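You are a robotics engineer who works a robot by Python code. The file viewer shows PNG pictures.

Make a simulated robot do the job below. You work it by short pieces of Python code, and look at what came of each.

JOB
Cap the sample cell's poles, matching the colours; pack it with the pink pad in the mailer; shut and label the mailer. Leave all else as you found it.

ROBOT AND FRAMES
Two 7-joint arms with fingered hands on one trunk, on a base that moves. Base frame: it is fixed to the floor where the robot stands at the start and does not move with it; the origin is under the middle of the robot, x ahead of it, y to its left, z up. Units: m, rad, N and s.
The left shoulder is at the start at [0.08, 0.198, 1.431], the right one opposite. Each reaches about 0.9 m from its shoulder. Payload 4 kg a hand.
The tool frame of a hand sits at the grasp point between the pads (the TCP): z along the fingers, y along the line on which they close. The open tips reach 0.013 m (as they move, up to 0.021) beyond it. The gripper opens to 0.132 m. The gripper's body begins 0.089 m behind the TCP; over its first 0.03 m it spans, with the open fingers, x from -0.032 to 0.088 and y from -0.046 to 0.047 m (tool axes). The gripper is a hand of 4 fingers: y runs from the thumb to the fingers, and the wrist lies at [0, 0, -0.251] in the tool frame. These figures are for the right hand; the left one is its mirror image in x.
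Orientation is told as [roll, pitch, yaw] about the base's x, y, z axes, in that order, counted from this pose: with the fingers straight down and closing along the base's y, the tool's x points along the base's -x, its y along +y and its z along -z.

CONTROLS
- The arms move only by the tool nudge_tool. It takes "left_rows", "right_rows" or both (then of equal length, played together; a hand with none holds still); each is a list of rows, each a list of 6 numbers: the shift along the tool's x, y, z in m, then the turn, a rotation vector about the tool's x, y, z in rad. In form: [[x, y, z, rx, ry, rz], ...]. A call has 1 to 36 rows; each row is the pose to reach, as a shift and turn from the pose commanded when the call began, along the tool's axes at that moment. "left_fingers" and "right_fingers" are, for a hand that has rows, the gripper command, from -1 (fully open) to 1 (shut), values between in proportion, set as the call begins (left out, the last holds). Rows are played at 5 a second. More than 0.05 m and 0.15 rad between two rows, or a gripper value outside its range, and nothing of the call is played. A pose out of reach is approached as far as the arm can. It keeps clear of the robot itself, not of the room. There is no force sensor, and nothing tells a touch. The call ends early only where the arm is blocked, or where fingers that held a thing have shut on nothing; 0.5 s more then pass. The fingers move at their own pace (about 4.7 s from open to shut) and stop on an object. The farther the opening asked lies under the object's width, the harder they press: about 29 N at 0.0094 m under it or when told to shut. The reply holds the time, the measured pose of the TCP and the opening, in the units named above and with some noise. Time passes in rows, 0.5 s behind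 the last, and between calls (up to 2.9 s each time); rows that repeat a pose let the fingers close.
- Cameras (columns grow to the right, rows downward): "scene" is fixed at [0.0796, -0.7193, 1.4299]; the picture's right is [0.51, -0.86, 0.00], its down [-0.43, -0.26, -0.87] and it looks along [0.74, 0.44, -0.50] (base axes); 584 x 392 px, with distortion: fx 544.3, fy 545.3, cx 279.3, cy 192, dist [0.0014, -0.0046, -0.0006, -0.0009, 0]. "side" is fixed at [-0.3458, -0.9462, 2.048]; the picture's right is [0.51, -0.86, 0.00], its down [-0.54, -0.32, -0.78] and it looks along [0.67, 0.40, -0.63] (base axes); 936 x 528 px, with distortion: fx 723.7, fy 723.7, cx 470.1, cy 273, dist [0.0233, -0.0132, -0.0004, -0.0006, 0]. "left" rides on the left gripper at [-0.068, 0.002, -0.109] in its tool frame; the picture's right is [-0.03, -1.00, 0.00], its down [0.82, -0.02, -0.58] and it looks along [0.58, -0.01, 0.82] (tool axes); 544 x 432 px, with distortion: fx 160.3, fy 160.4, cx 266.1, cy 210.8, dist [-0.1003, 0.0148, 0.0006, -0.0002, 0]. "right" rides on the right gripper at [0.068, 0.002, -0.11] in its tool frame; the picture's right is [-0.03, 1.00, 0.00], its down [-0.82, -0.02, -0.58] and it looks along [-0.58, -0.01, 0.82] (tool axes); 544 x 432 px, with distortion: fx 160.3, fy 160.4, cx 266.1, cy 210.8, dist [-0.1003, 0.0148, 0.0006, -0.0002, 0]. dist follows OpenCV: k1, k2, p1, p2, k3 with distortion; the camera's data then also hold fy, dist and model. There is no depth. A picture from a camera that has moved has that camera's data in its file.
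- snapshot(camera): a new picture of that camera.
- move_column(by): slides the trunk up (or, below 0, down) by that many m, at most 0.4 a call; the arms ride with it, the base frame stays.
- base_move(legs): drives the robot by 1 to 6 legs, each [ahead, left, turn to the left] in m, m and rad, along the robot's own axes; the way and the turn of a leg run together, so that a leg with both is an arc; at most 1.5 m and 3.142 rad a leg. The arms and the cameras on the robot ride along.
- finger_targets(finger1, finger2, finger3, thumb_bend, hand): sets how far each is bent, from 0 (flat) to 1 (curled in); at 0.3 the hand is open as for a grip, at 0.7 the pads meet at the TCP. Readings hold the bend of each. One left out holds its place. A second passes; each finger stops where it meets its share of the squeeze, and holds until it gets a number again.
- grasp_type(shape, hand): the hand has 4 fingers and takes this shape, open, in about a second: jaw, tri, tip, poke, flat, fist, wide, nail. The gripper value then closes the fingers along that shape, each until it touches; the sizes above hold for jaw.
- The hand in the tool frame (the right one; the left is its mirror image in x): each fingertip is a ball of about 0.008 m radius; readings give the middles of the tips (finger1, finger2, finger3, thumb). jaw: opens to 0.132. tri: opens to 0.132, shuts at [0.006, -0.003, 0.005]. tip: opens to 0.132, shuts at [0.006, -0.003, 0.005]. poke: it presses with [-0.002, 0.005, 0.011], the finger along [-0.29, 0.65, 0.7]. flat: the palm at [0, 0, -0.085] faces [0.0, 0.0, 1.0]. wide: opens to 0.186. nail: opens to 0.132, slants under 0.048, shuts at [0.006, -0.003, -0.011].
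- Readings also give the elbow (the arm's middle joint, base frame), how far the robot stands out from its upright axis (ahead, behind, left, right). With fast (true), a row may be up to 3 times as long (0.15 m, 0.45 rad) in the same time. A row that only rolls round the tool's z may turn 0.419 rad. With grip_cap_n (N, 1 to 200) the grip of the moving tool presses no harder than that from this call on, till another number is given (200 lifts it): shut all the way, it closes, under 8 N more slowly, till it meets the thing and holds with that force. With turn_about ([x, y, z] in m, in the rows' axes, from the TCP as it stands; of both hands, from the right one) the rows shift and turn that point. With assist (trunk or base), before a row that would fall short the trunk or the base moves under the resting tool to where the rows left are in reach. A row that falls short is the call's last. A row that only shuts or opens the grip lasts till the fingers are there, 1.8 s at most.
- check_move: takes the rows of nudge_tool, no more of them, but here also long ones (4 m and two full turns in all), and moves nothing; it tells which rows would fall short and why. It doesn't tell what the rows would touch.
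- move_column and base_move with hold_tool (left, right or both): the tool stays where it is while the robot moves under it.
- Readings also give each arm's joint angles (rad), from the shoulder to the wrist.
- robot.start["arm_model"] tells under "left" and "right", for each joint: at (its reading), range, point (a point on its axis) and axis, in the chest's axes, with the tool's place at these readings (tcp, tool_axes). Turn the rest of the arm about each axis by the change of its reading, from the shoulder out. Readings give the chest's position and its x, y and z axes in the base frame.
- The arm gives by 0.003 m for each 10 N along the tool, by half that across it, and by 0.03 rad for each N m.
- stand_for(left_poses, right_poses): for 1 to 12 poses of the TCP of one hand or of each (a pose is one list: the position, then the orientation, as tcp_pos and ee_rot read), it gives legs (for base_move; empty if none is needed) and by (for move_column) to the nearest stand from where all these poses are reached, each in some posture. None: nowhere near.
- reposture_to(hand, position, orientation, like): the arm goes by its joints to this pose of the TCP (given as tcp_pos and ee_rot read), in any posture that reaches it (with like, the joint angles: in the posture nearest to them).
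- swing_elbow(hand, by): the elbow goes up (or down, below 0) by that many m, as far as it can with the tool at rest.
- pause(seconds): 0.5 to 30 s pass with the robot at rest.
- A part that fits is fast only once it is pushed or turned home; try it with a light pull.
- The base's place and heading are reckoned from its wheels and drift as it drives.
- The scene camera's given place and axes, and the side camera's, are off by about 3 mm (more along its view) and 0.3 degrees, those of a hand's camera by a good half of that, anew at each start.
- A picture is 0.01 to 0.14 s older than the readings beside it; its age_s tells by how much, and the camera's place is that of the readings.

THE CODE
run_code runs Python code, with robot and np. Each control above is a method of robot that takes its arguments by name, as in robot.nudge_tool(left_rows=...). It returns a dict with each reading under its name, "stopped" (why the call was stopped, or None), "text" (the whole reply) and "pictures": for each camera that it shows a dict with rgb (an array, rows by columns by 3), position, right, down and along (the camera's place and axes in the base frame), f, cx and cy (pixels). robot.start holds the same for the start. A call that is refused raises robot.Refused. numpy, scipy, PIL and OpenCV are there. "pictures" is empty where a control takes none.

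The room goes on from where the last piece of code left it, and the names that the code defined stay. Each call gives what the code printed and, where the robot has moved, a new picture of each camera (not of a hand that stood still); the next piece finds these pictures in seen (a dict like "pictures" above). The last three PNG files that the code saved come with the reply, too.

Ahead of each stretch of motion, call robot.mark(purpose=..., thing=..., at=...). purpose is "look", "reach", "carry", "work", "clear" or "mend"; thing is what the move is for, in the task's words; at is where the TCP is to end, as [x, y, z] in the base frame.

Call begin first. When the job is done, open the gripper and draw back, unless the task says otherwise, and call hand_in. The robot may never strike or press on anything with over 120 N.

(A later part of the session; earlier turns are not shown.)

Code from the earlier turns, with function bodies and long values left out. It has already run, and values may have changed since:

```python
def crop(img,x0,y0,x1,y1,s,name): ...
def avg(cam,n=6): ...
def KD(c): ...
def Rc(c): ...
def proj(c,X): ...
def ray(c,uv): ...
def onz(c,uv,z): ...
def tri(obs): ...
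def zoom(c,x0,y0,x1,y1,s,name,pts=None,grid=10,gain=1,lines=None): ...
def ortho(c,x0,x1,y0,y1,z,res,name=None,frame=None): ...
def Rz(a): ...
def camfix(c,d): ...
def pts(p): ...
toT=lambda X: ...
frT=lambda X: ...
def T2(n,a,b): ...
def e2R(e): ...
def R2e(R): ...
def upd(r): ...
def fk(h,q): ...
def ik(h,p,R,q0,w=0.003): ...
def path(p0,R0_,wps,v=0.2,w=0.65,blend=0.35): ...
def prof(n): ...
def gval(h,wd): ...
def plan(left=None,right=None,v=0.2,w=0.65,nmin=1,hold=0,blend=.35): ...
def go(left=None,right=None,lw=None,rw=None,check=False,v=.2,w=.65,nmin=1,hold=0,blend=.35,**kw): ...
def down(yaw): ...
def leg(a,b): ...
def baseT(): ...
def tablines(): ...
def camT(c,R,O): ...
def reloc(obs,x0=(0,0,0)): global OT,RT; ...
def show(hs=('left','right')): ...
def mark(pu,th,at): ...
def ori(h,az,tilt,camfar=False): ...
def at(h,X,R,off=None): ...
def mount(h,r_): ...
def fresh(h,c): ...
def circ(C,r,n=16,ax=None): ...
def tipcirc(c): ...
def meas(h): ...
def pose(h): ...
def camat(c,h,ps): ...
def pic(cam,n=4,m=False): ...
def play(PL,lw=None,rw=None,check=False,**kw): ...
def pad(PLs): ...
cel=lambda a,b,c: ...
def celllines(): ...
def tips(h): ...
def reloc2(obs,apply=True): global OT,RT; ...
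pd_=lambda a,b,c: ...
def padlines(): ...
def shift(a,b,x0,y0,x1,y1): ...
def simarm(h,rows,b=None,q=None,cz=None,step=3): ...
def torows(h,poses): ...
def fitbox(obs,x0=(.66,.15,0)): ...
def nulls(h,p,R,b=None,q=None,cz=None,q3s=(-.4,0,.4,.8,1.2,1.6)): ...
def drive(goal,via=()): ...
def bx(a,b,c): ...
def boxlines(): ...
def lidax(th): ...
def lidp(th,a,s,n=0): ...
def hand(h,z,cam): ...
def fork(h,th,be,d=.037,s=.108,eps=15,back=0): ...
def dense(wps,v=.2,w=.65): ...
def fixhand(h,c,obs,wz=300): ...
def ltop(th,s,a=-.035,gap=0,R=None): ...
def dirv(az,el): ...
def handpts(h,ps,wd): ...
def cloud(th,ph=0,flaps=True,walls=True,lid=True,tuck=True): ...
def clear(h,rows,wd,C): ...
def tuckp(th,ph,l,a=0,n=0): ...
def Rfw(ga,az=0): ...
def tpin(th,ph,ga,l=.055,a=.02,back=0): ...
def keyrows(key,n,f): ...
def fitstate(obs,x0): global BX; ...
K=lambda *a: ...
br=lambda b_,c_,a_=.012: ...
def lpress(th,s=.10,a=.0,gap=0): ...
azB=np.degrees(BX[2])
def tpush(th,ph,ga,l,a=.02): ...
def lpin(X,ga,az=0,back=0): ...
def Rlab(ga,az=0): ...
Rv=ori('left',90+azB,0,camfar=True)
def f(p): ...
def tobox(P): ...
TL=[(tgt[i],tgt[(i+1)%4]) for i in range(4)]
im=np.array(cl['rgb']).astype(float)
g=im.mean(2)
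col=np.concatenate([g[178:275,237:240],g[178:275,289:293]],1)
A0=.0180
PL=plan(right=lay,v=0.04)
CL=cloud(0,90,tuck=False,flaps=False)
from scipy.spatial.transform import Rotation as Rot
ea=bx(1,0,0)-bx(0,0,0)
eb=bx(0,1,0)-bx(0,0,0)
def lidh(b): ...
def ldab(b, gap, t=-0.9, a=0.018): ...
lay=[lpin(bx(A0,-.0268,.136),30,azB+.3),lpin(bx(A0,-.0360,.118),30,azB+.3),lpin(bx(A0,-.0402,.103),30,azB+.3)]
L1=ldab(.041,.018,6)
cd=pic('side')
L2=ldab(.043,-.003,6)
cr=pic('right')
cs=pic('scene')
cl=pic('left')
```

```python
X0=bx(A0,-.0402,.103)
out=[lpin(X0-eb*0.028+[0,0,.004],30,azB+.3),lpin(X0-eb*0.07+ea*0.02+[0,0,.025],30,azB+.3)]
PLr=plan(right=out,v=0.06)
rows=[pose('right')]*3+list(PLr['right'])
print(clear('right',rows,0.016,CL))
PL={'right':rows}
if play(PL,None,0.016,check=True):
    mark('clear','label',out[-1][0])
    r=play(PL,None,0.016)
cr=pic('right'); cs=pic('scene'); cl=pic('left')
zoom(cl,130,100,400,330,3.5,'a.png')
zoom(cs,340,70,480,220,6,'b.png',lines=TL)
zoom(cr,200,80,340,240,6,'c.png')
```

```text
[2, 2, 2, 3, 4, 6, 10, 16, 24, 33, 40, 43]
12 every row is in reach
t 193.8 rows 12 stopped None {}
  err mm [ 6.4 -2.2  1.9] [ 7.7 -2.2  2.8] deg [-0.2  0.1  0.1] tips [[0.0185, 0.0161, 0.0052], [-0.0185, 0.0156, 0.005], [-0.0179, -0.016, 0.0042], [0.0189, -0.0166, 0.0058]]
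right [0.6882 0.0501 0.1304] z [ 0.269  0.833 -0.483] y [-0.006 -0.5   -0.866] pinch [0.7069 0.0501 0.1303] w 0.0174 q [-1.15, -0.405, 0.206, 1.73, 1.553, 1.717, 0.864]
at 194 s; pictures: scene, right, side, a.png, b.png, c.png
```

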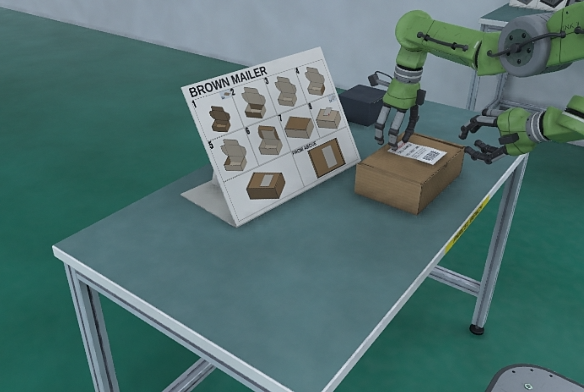

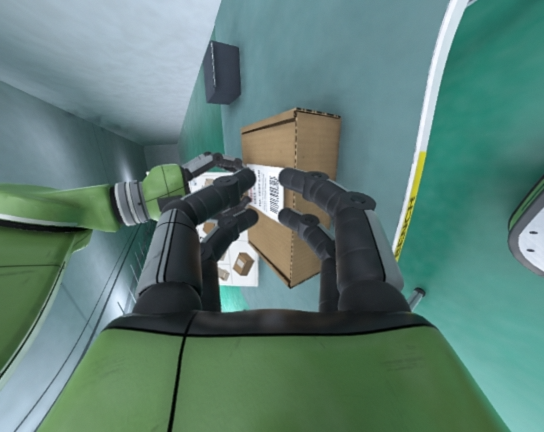

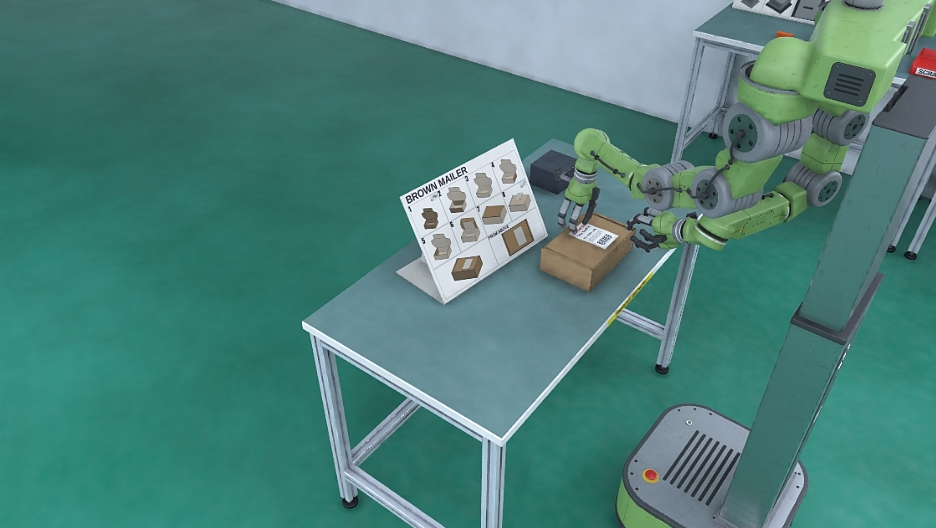

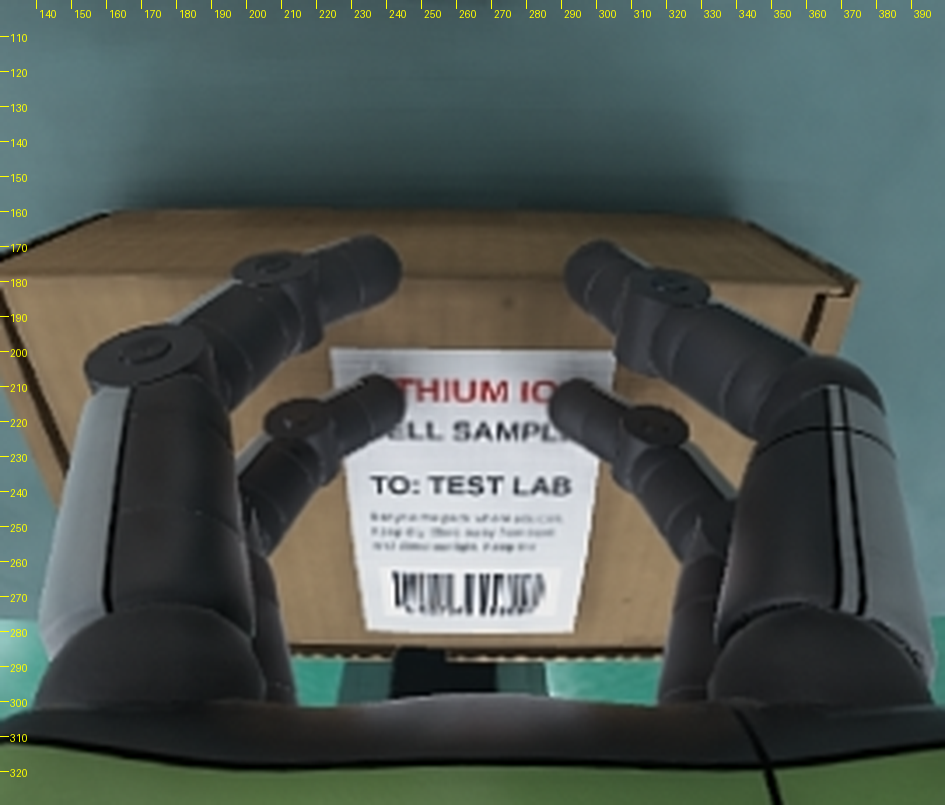

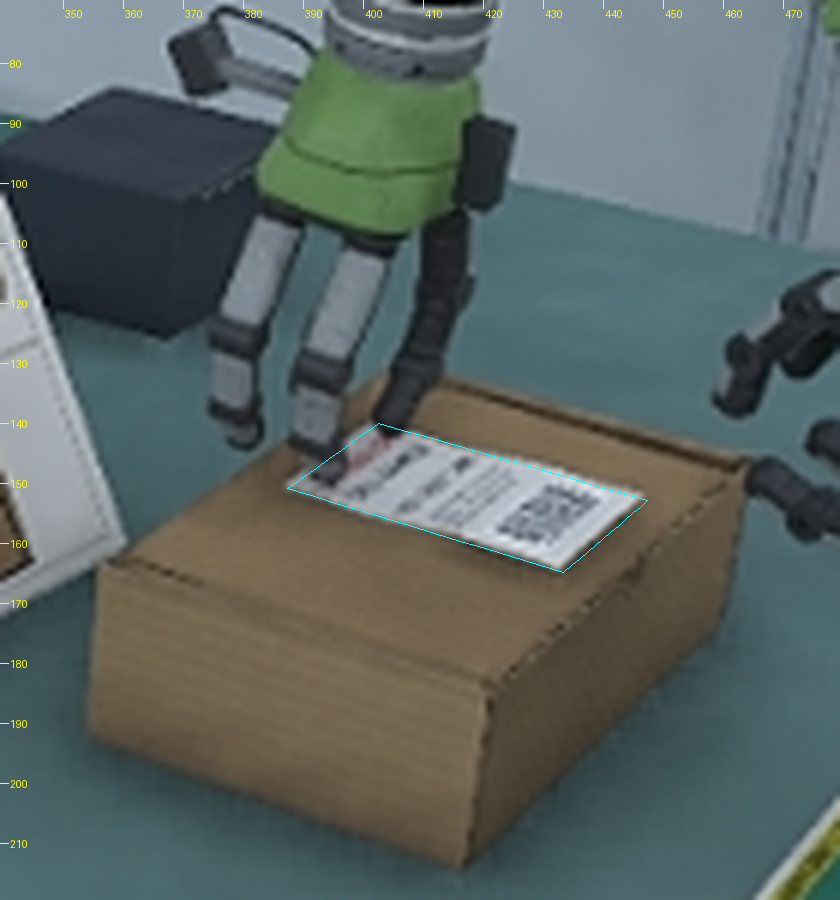

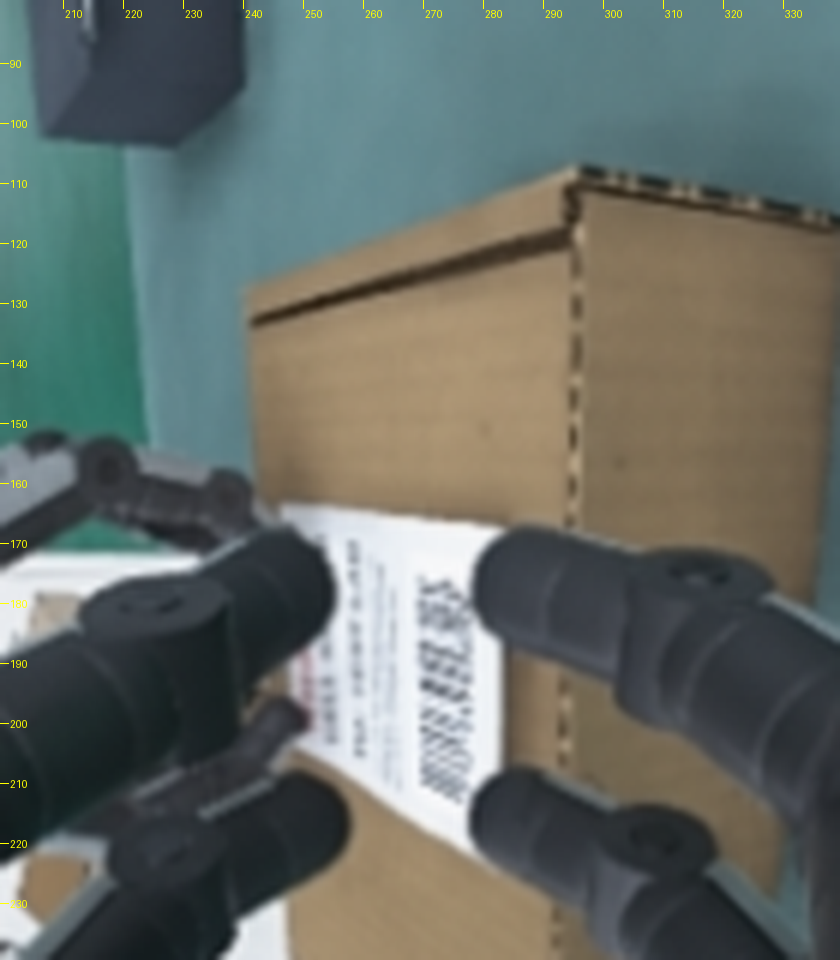

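```python
def hop(b0,g0,t0,b1,g1,t1,n=8,h=0.016,hold=2):
    rows=[]
    for i in range(1,n+1):
        s=i/n; ss=0.5-0.5*np.cos(np.pi*s)
        x=np.clip((s-0.15)/0.62,0,1); x=x*x*(3-2*x)
        g=g0+(g1-g0)*ss+h*np.sin(np.pi*s)**1.3
        rows.append(ldab(b0+(b1-b0)*x,g,t0+(t1-t0)*x))
    return rows+[rows[-1]]*hold
rows=hop(.043,-.003,6,.0095,-.0005,4)
print([np.round(tobox(p),4).tolist() for p,R in rows])
PL={'left':rows}
if play(PL,None,None,check=True):
    mark('work','label',rows[-1][0])
    r=play(PL,None,None)
cr=pic('right'); cs=pic('scene'); cl=pic('left')
zoom(cl,130,100,400,330,3.5,'a.png')
zoom(cs,340,70,480,220,6,'b.png')
zoom(cr,200,80,340,240,6,'c.png')
```

```text
[[0.018, 0.0604, 0.0905], [0.018, 0.0581, 0.0963], [0.018, 0.0504, 0.1007], [0.018, 0.0405, 0.1024], [0.018, 0.0317, 0.101], [0.018, 0.0272, 0.097], [0.018, 0.0271, 0.0917], [0.018, 0.0271, 0.0872], [0.018, 0.0271, 0.0872], [0.018, 0.0271, 0.0872]]
10 every row is in reach
t 195.8 rows 10 stopped None {}
  err mm [ 4.4 -0.1  4.2] [ 5.1 -1.1  2.4] deg [ 0.2 -0.2 -0.1] tips [[-0.0187, 0.0263, 0.0051], [0.0188, 0.0262, 0.0046], [0.0178, -0.0256, 0.0049], [-0.0191, -0.0257, 0.0047]]
left [0.6719 0.1919 0.0872] z [ 0.001  0.07  -0.998] y [-1.     0.017  0.   ] pinch [0.6722 0.2102 0.0835] w 0.0365 q [-0.461, 0.18, 0.661, 0.721, 2.543, 1.81, -1.665]
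at 196 s; pictures: scene, left, side, a.png, b.png, c.png
```

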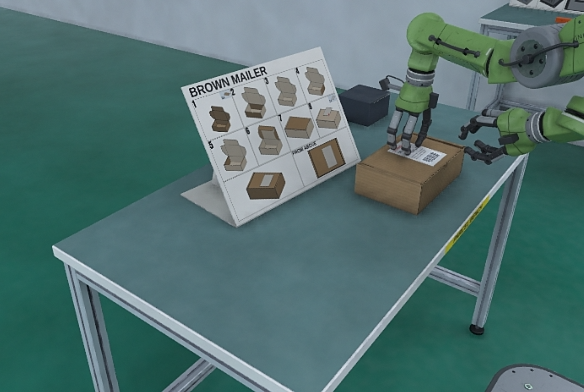

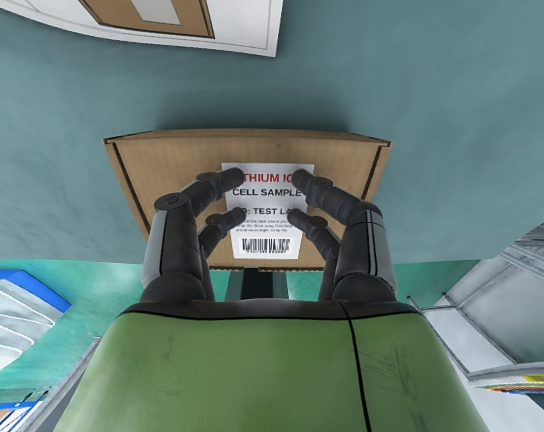

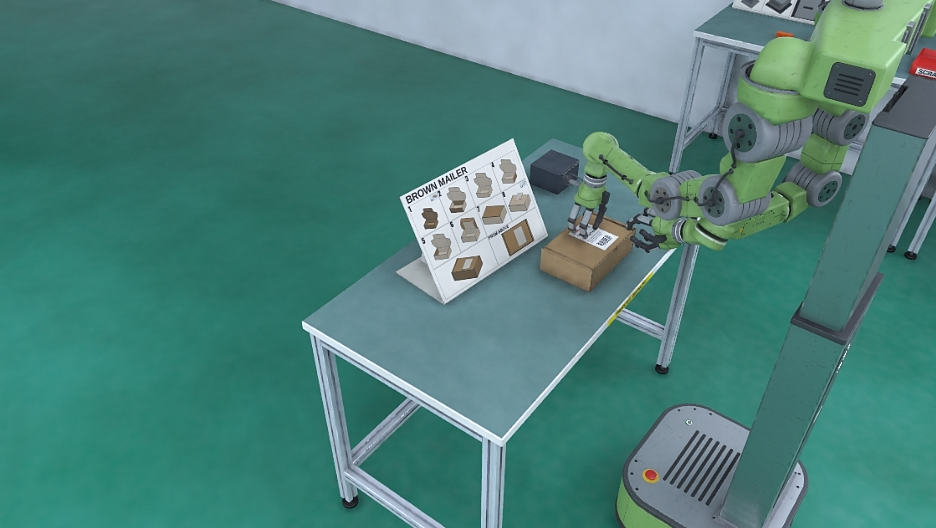

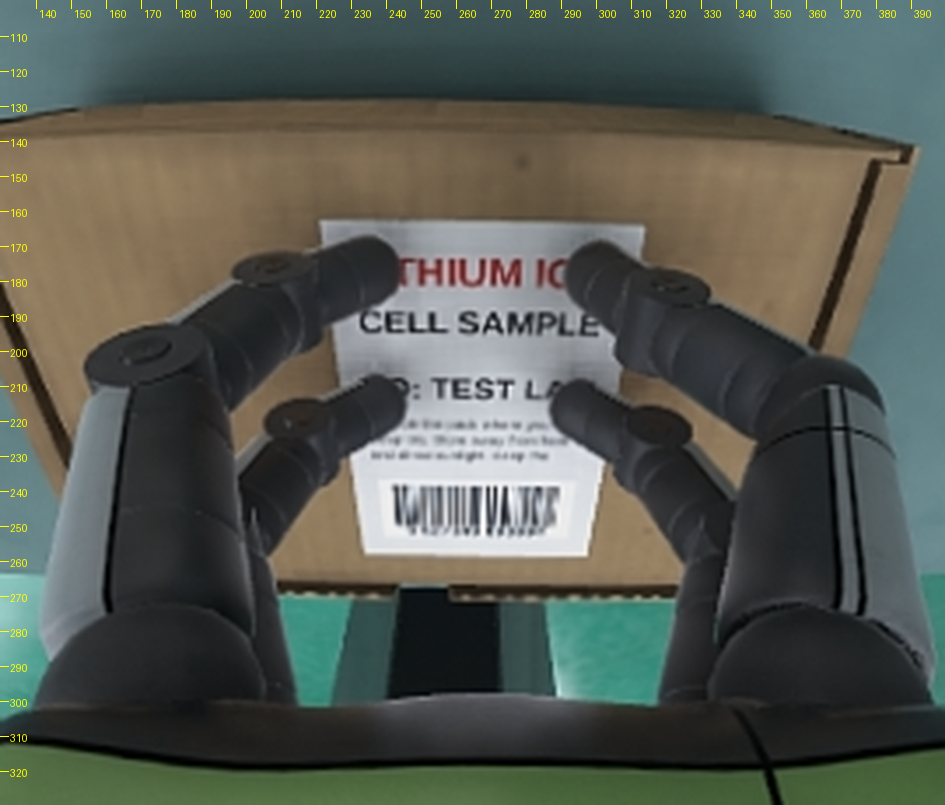

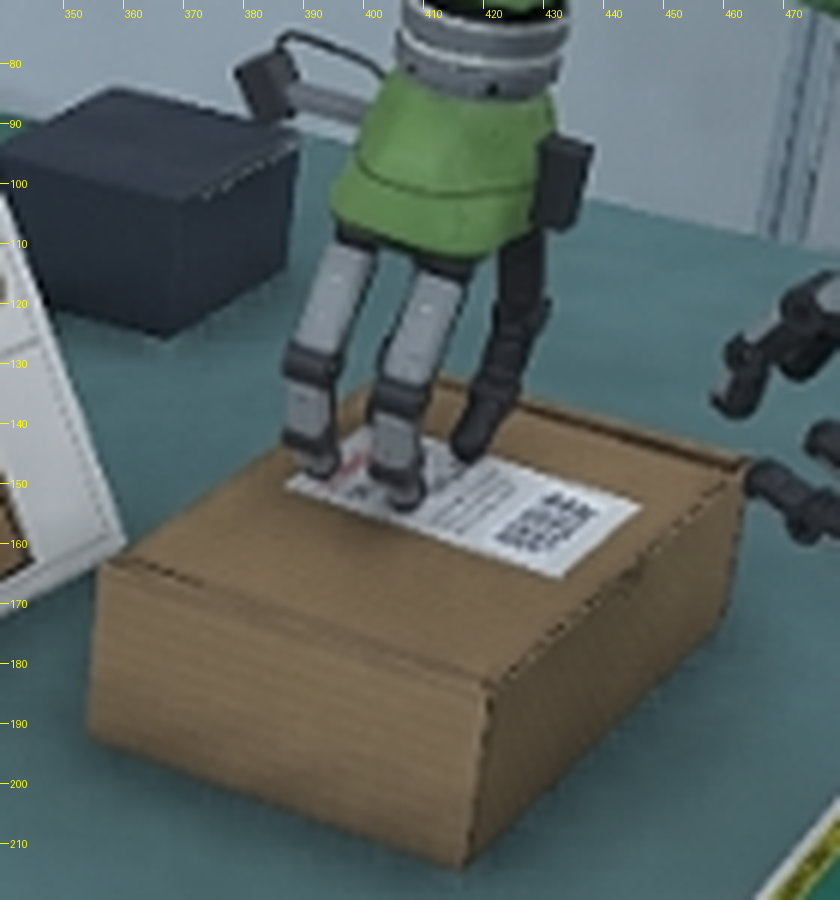

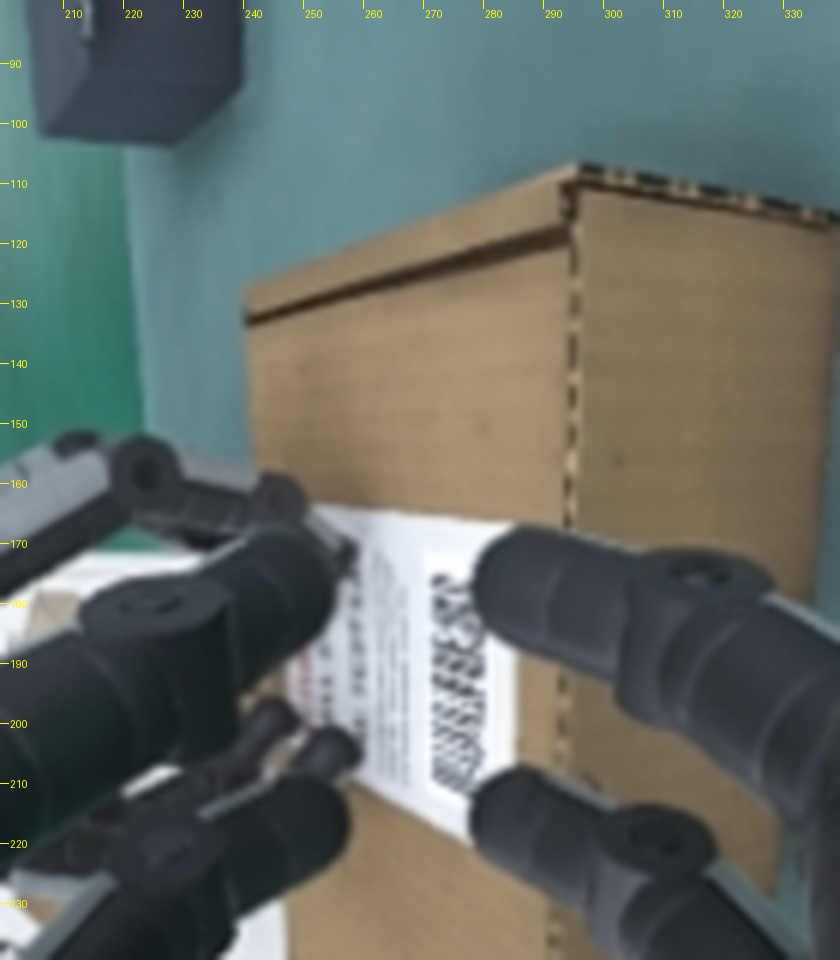

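```python
rows=hop(.0095,-.0005,4,-.0195,-.001,3.5)
PL={'left':rows}
if play(PL,None,None,check=True):
    mark('work','label',rows[-1][0])
    r=play(PL,None,None)
rows=hop(-.0195,-.001,3.5,-.049,-.001,3.5)
PL={'left':rows}
if r['stopped'] is None and play(PL,None,None,check=True):
    mark('work','label',rows[-1][0])
    r=play(PL,None,None)
cr=pic('right'); cs=pic('scene'); cl=pic('left')
zoom(cl,100,60,420,330,3,'a.png')
zoom(cs,340,70,480,220,6,'b.png')
zoom(cr,200,80,340,240,6,'c.png')
```

```text
10 every row is in reach
t 198.3 rows 10 stopped None {}
  err mm [ 4.1 -2.3  3.8] [ 3.7 -1.   1.7] deg [-0.3  0.  -0.2] tips [[-0.0187, 0.0263, 0.0051], [0.0188, 0.0262, 0.0046], [0.0178, -0.0256, 0.0049], [-0.0191, -0.0257, 0.0047]]
left [0.6714 0.163  0.0861] z [ 0.001  0.061 -0.998] y [-1.     0.017  0.   ] pinch [0.6717 0.1813 0.0822] w 0.0365 q [-0.489, 0.063, 0.731, 0.796, 2.519, 1.869, -1.67]
10 every row is in reach
t 200.4 rows 10 stopped None {}
  err mm [ 5.2 -0.8  3.4] [ 5.7 -1.3  2.3] deg [-0.1 -0.1 -0.1] tips [[-0.0187, 0.0263, 0.0051], [0.0188, 0.0262, 0.0046], [0.0182, -0.0243, 0.0049], [-0.0191, -0.0257, 0.0047]]
left [0.6709 0.1335 0.0856] z [ 0.001  0.061 -0.998] y [-1.     0.017  0.   ] pinch [0.6712 0.1518 0.0817] w 0.0364 q [-0.522, -0.058, 0.789, 0.885, 2.503, 1.904, -1.653]
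at 200 s; pictures: scene, left, side, a.png, b.png, c.png
```

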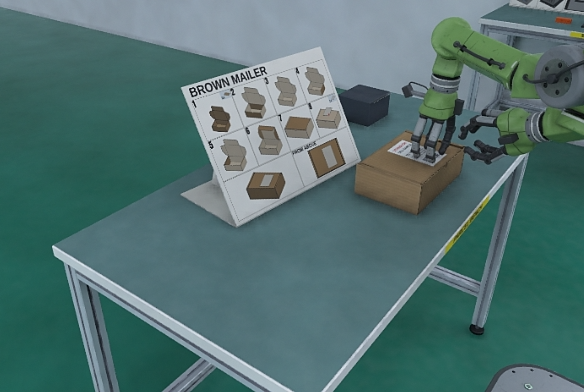

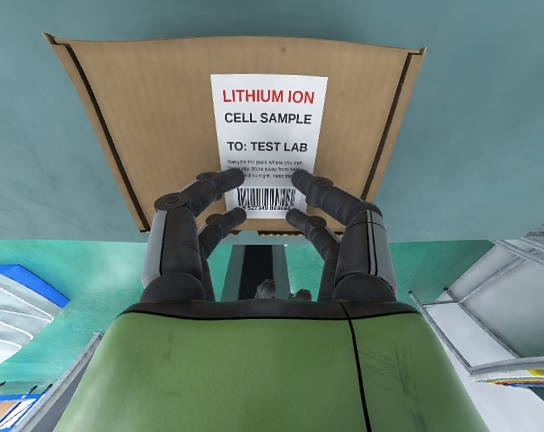

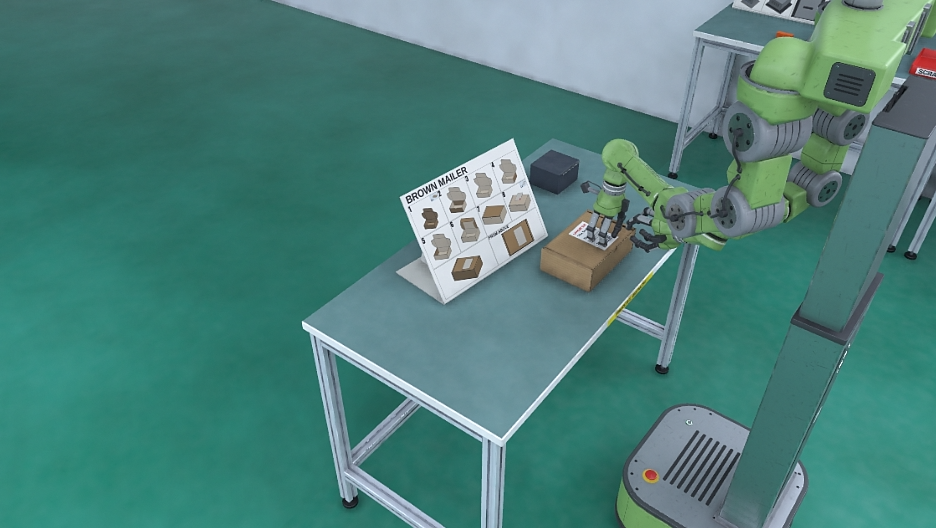

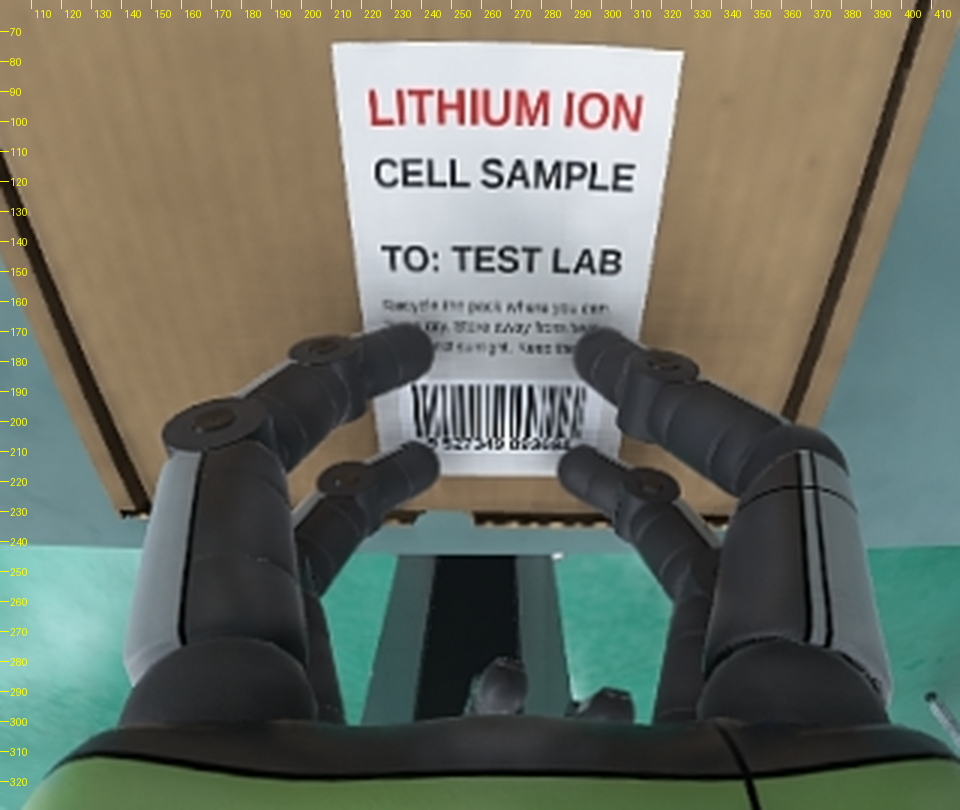

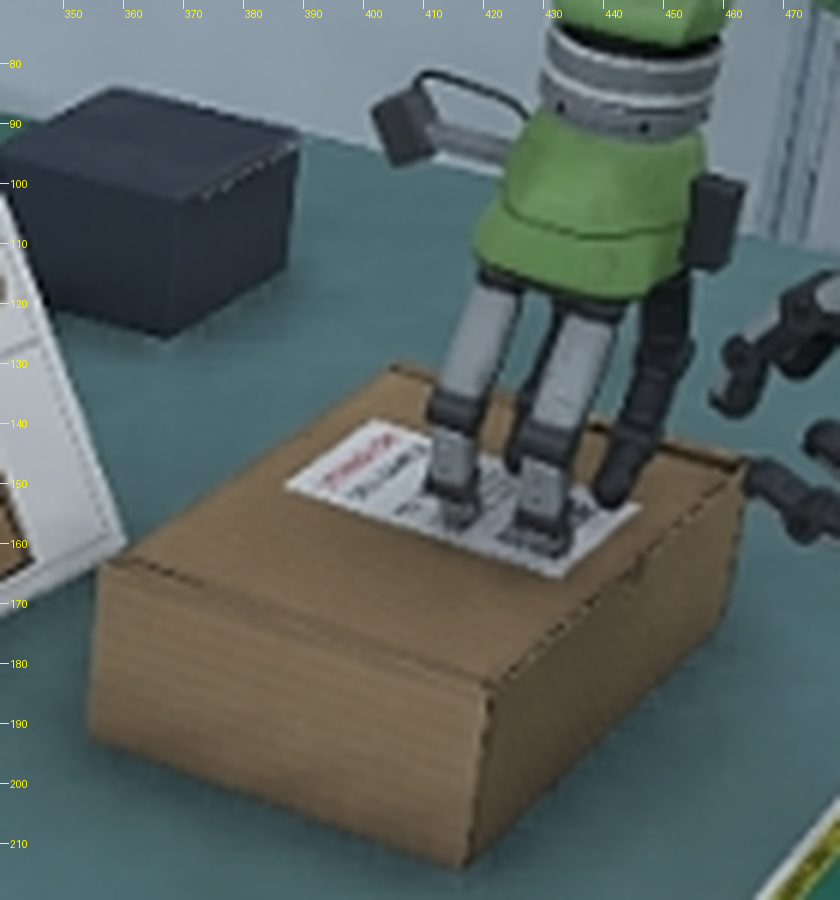

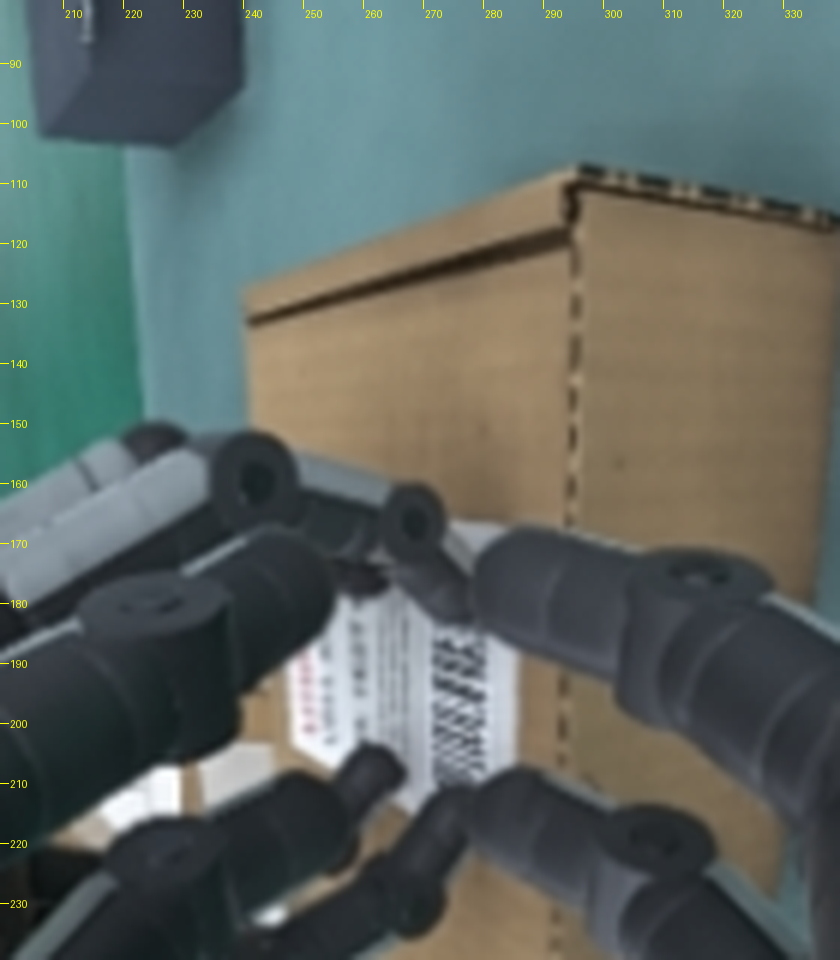

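```python
for nm,uv in [('far-l',(210.3,74)),('far-r',(327.5,77)),('cell low',(267,122.5)),('TO top',(267,141)),('bar top',(267,187.5)),('front',(265,218.3)),('box bl',(43,33)),('box br',(426,47)),('back mid',(265,36.5)),('box fl',(139,233)),('front mid',(280,236))]:
    print(nm,np.round(tobox(onz(cl,uv,0.0715)),4))
print([np.round(tobox(t),4).tolist() for t in tips('left')])
zoom(cs,380,132,455,175,12,'a.png')
```

```text
far-l [-0.0208  0.0542  0.0715]
far-r [0.0555 0.0547 0.0715]
cell low [0.0168 0.0249 0.0715]
TO top [0.0171 0.0122 0.0715]
bar top [ 0.0182 -0.0257  0.0715]
front [ 0.0172 -0.0578  0.0715]
box bl [-0.121   0.0749  0.0715]
box br [0.1169 0.0765 0.0715]
back mid [0.0142 0.0741 0.0715]
box fl [-0.1213 -0.0815  0.0715]
front mid [ 0.0333 -0.0797  0.0715]
[[-0.0083, -0.0124, 0.0817], [-0.0082, -0.0498, 0.0799], [0.0423, -0.0492, 0.0796], [0.0437, -0.012, 0.0821]]
at 200 s; pictures: a.png
```

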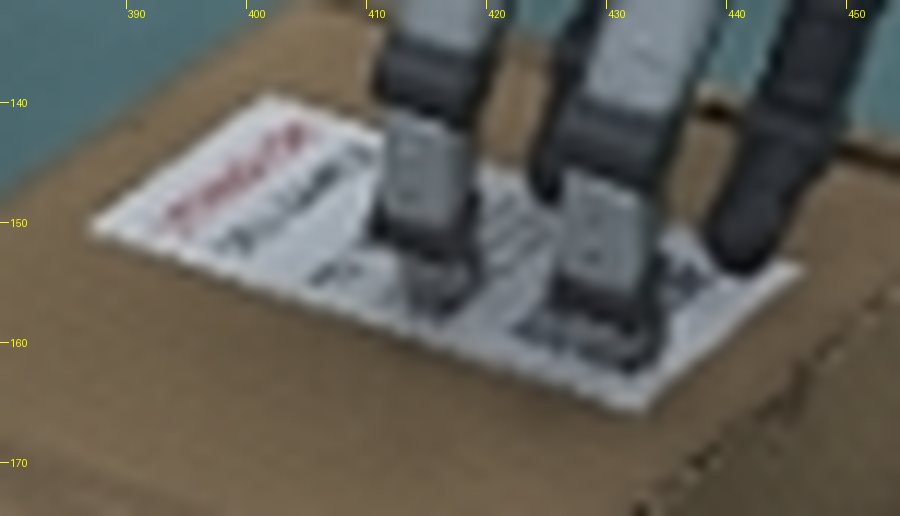

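```python
pl,Rl=pose('left'); pr,Rr=pose('right')
Lw=[(pl+[0,0,.06],Rl),(np.array([.56,.125,.235]),Rl)]
Rw=[(np.array([.85,.03,.22]),Rr)]
PL=plan(left=Lw,right=Rw,v=0.09)
print({k:len(v) for k,v in PL.items()})
if play(PL,0.132,0.132,check=True):
    mark('clear','mailer',Lw[-1][0])
    r=play(PL,0.132,0.132)
cr=pic('right'); cs=pic('scene'); cl=pic('left'); cd=pic('side')
zoom(cl,180,0,544,260,2.5,'a.png')
zoom(cs,330,70,480,220,6,'b.png')
zoom(cd,520,190,650,300,7,'c.png')
```

```text
{'left': 14, 'right': 14}
14 every row is in reach
t 203.7 rows 14 stopped None {}
  err mm [ 4.5 -1.6  0.8] [ 4.9 -1.8  0.2] deg [-0.  -0.1 -0.2] tips [[-0.0181, 0.0734, 0.0049], [0.0184, 0.0736, 0.0046], [0.0179, -0.0748, 0.0051], [-0.0192, -0.0748, 0.0046]]
  err mm [ 7.1 -1.6  2.1] [ 6.6 -2.7  1.4] deg [-0.2 -0.1  0.1] tips [[0.0183, 0.0746, 0.0044], [-0.0183, 0.0748, 0.0055], [-0.0183, -0.0744, 0.0047], [0.0198, -0.0744, 0.0051]]
left [0.56  0.125 0.235] z [ 0.001  0.061 -0.998] y [-1.     0.017  0.   ] pinch [0.5603 0.1433 0.2311] w 0.1313 q [-0.281, -0.443, 1.37, 1.026, 2.19, 2.433, -2.22]
right [0.85 0.03 0.22] z [ 0.269  0.833 -0.483] y [-0.006 -0.5   -0.866] pinch [0.8687 0.0299 0.2199] w 0.1317 q [-0.6, -0.902, 0.243, 2.262, 1.892, 1.175, 0.688]
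at 204 s; pictures: scene, right, left, side, a.png, b.png, c.png
```

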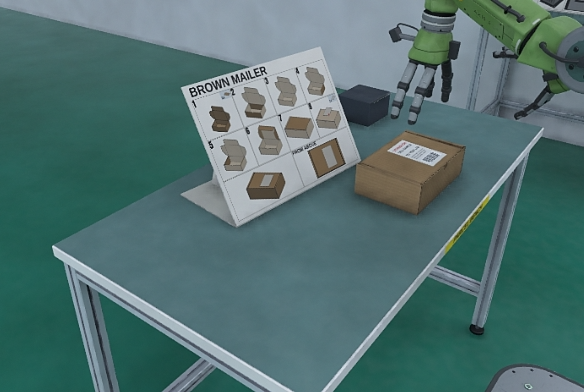

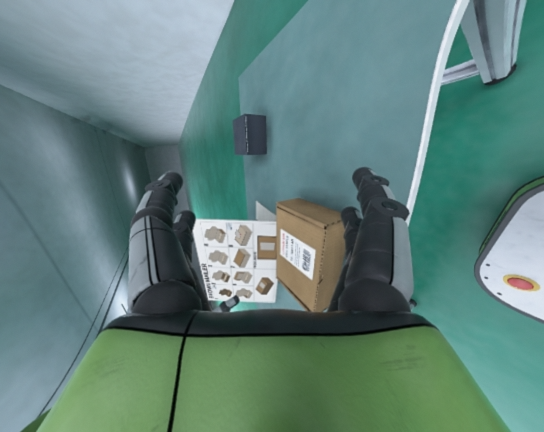

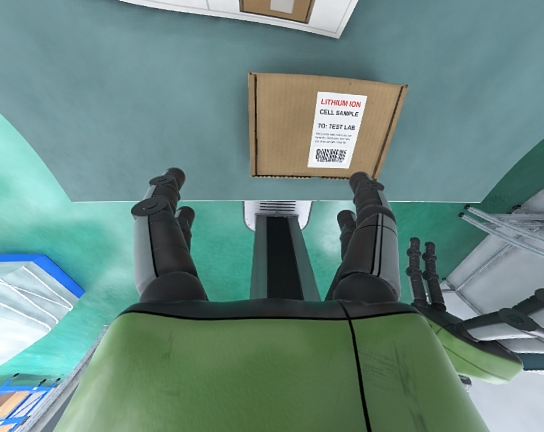

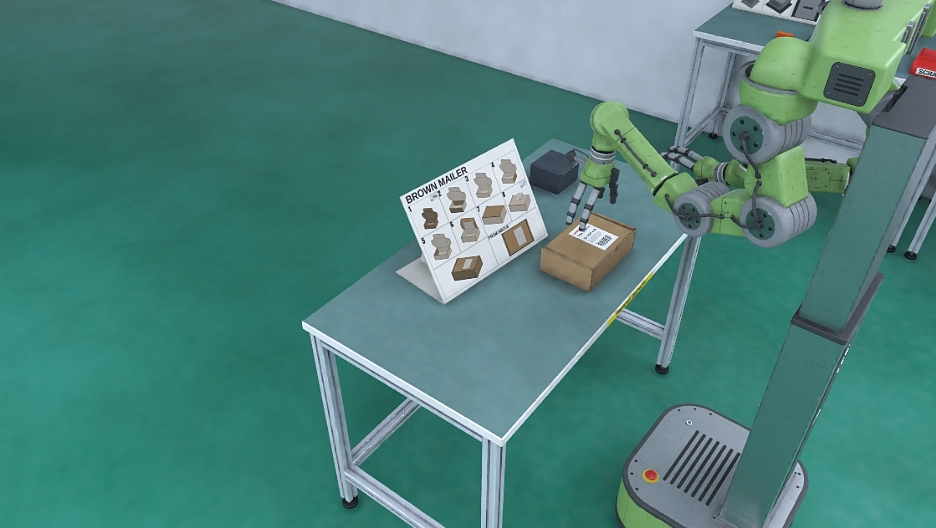

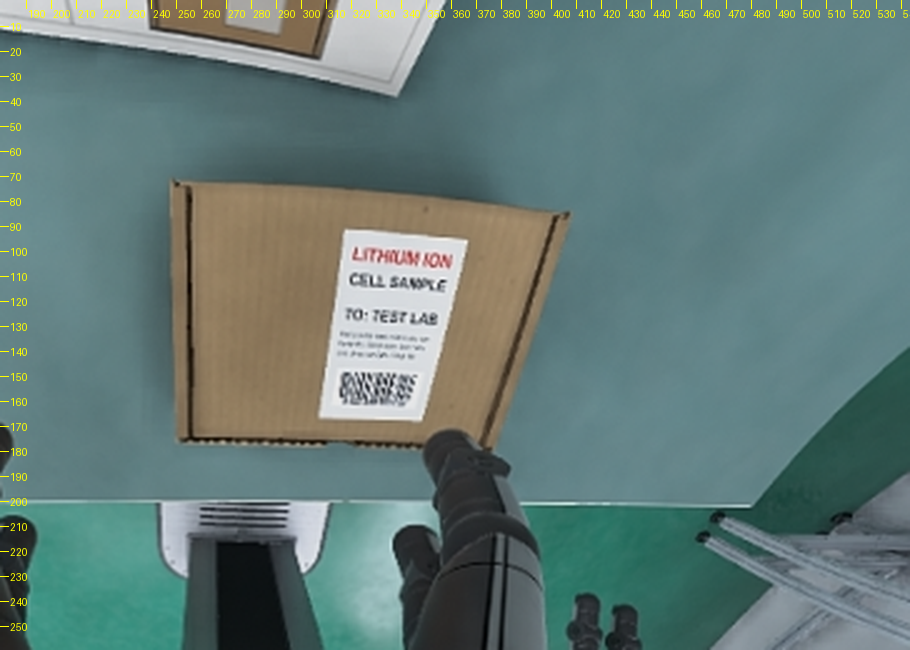

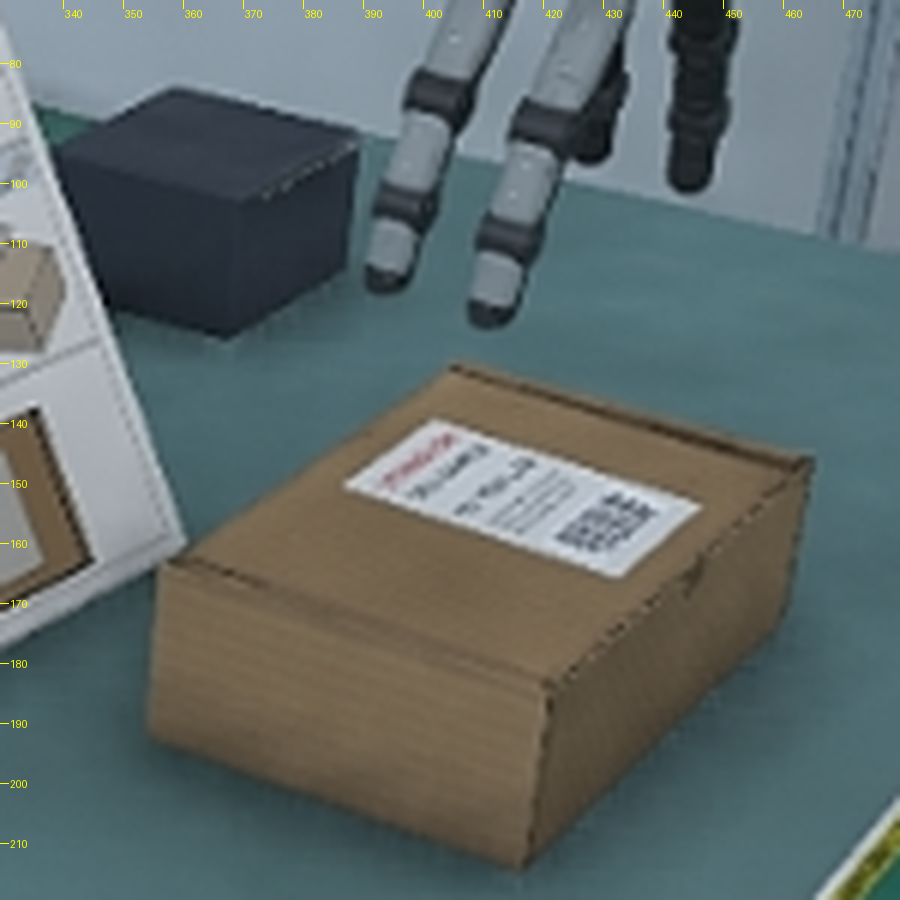

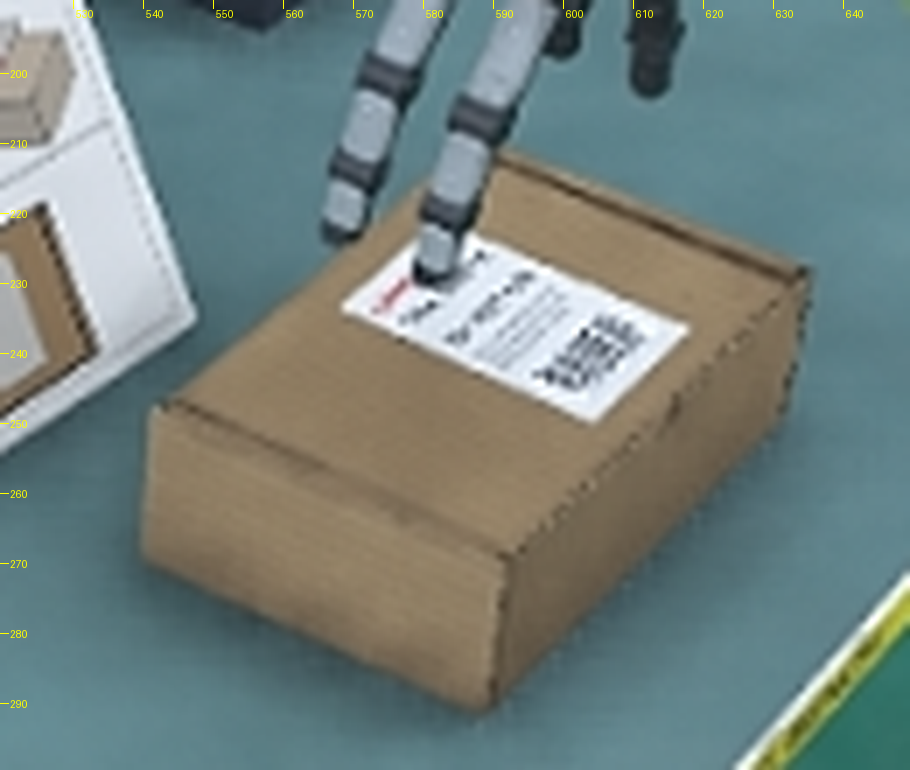

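```python
from PIL import Image
s0=np.array(robot.start['pictures']['scene']['rgb']); s1=np.array(pic('scene')['rgb']).astype(np.uint8)
im=np.concatenate([s0[30:260,160:560],s1[30:260,160:560]],0).astype(np.uint8)
Image.fromarray(im).resize((800,920),Image.BICUBIC).save('a.png')
```

```text
at 204 s; pictures: a.png
```

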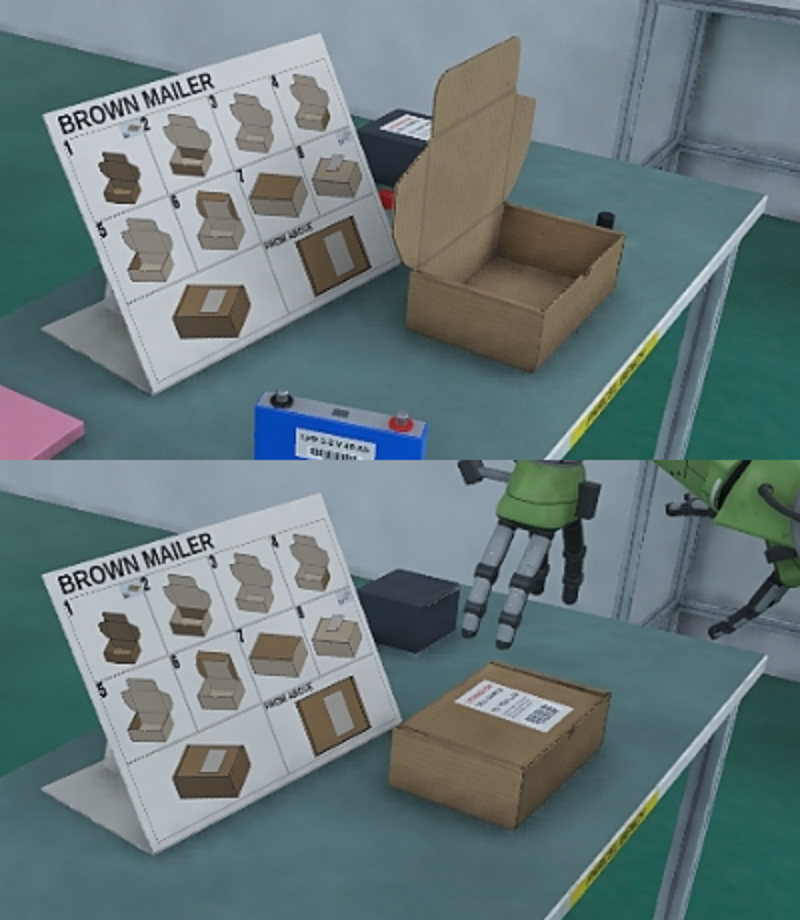

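Request:
hand_in()

```text
Handed in.
```

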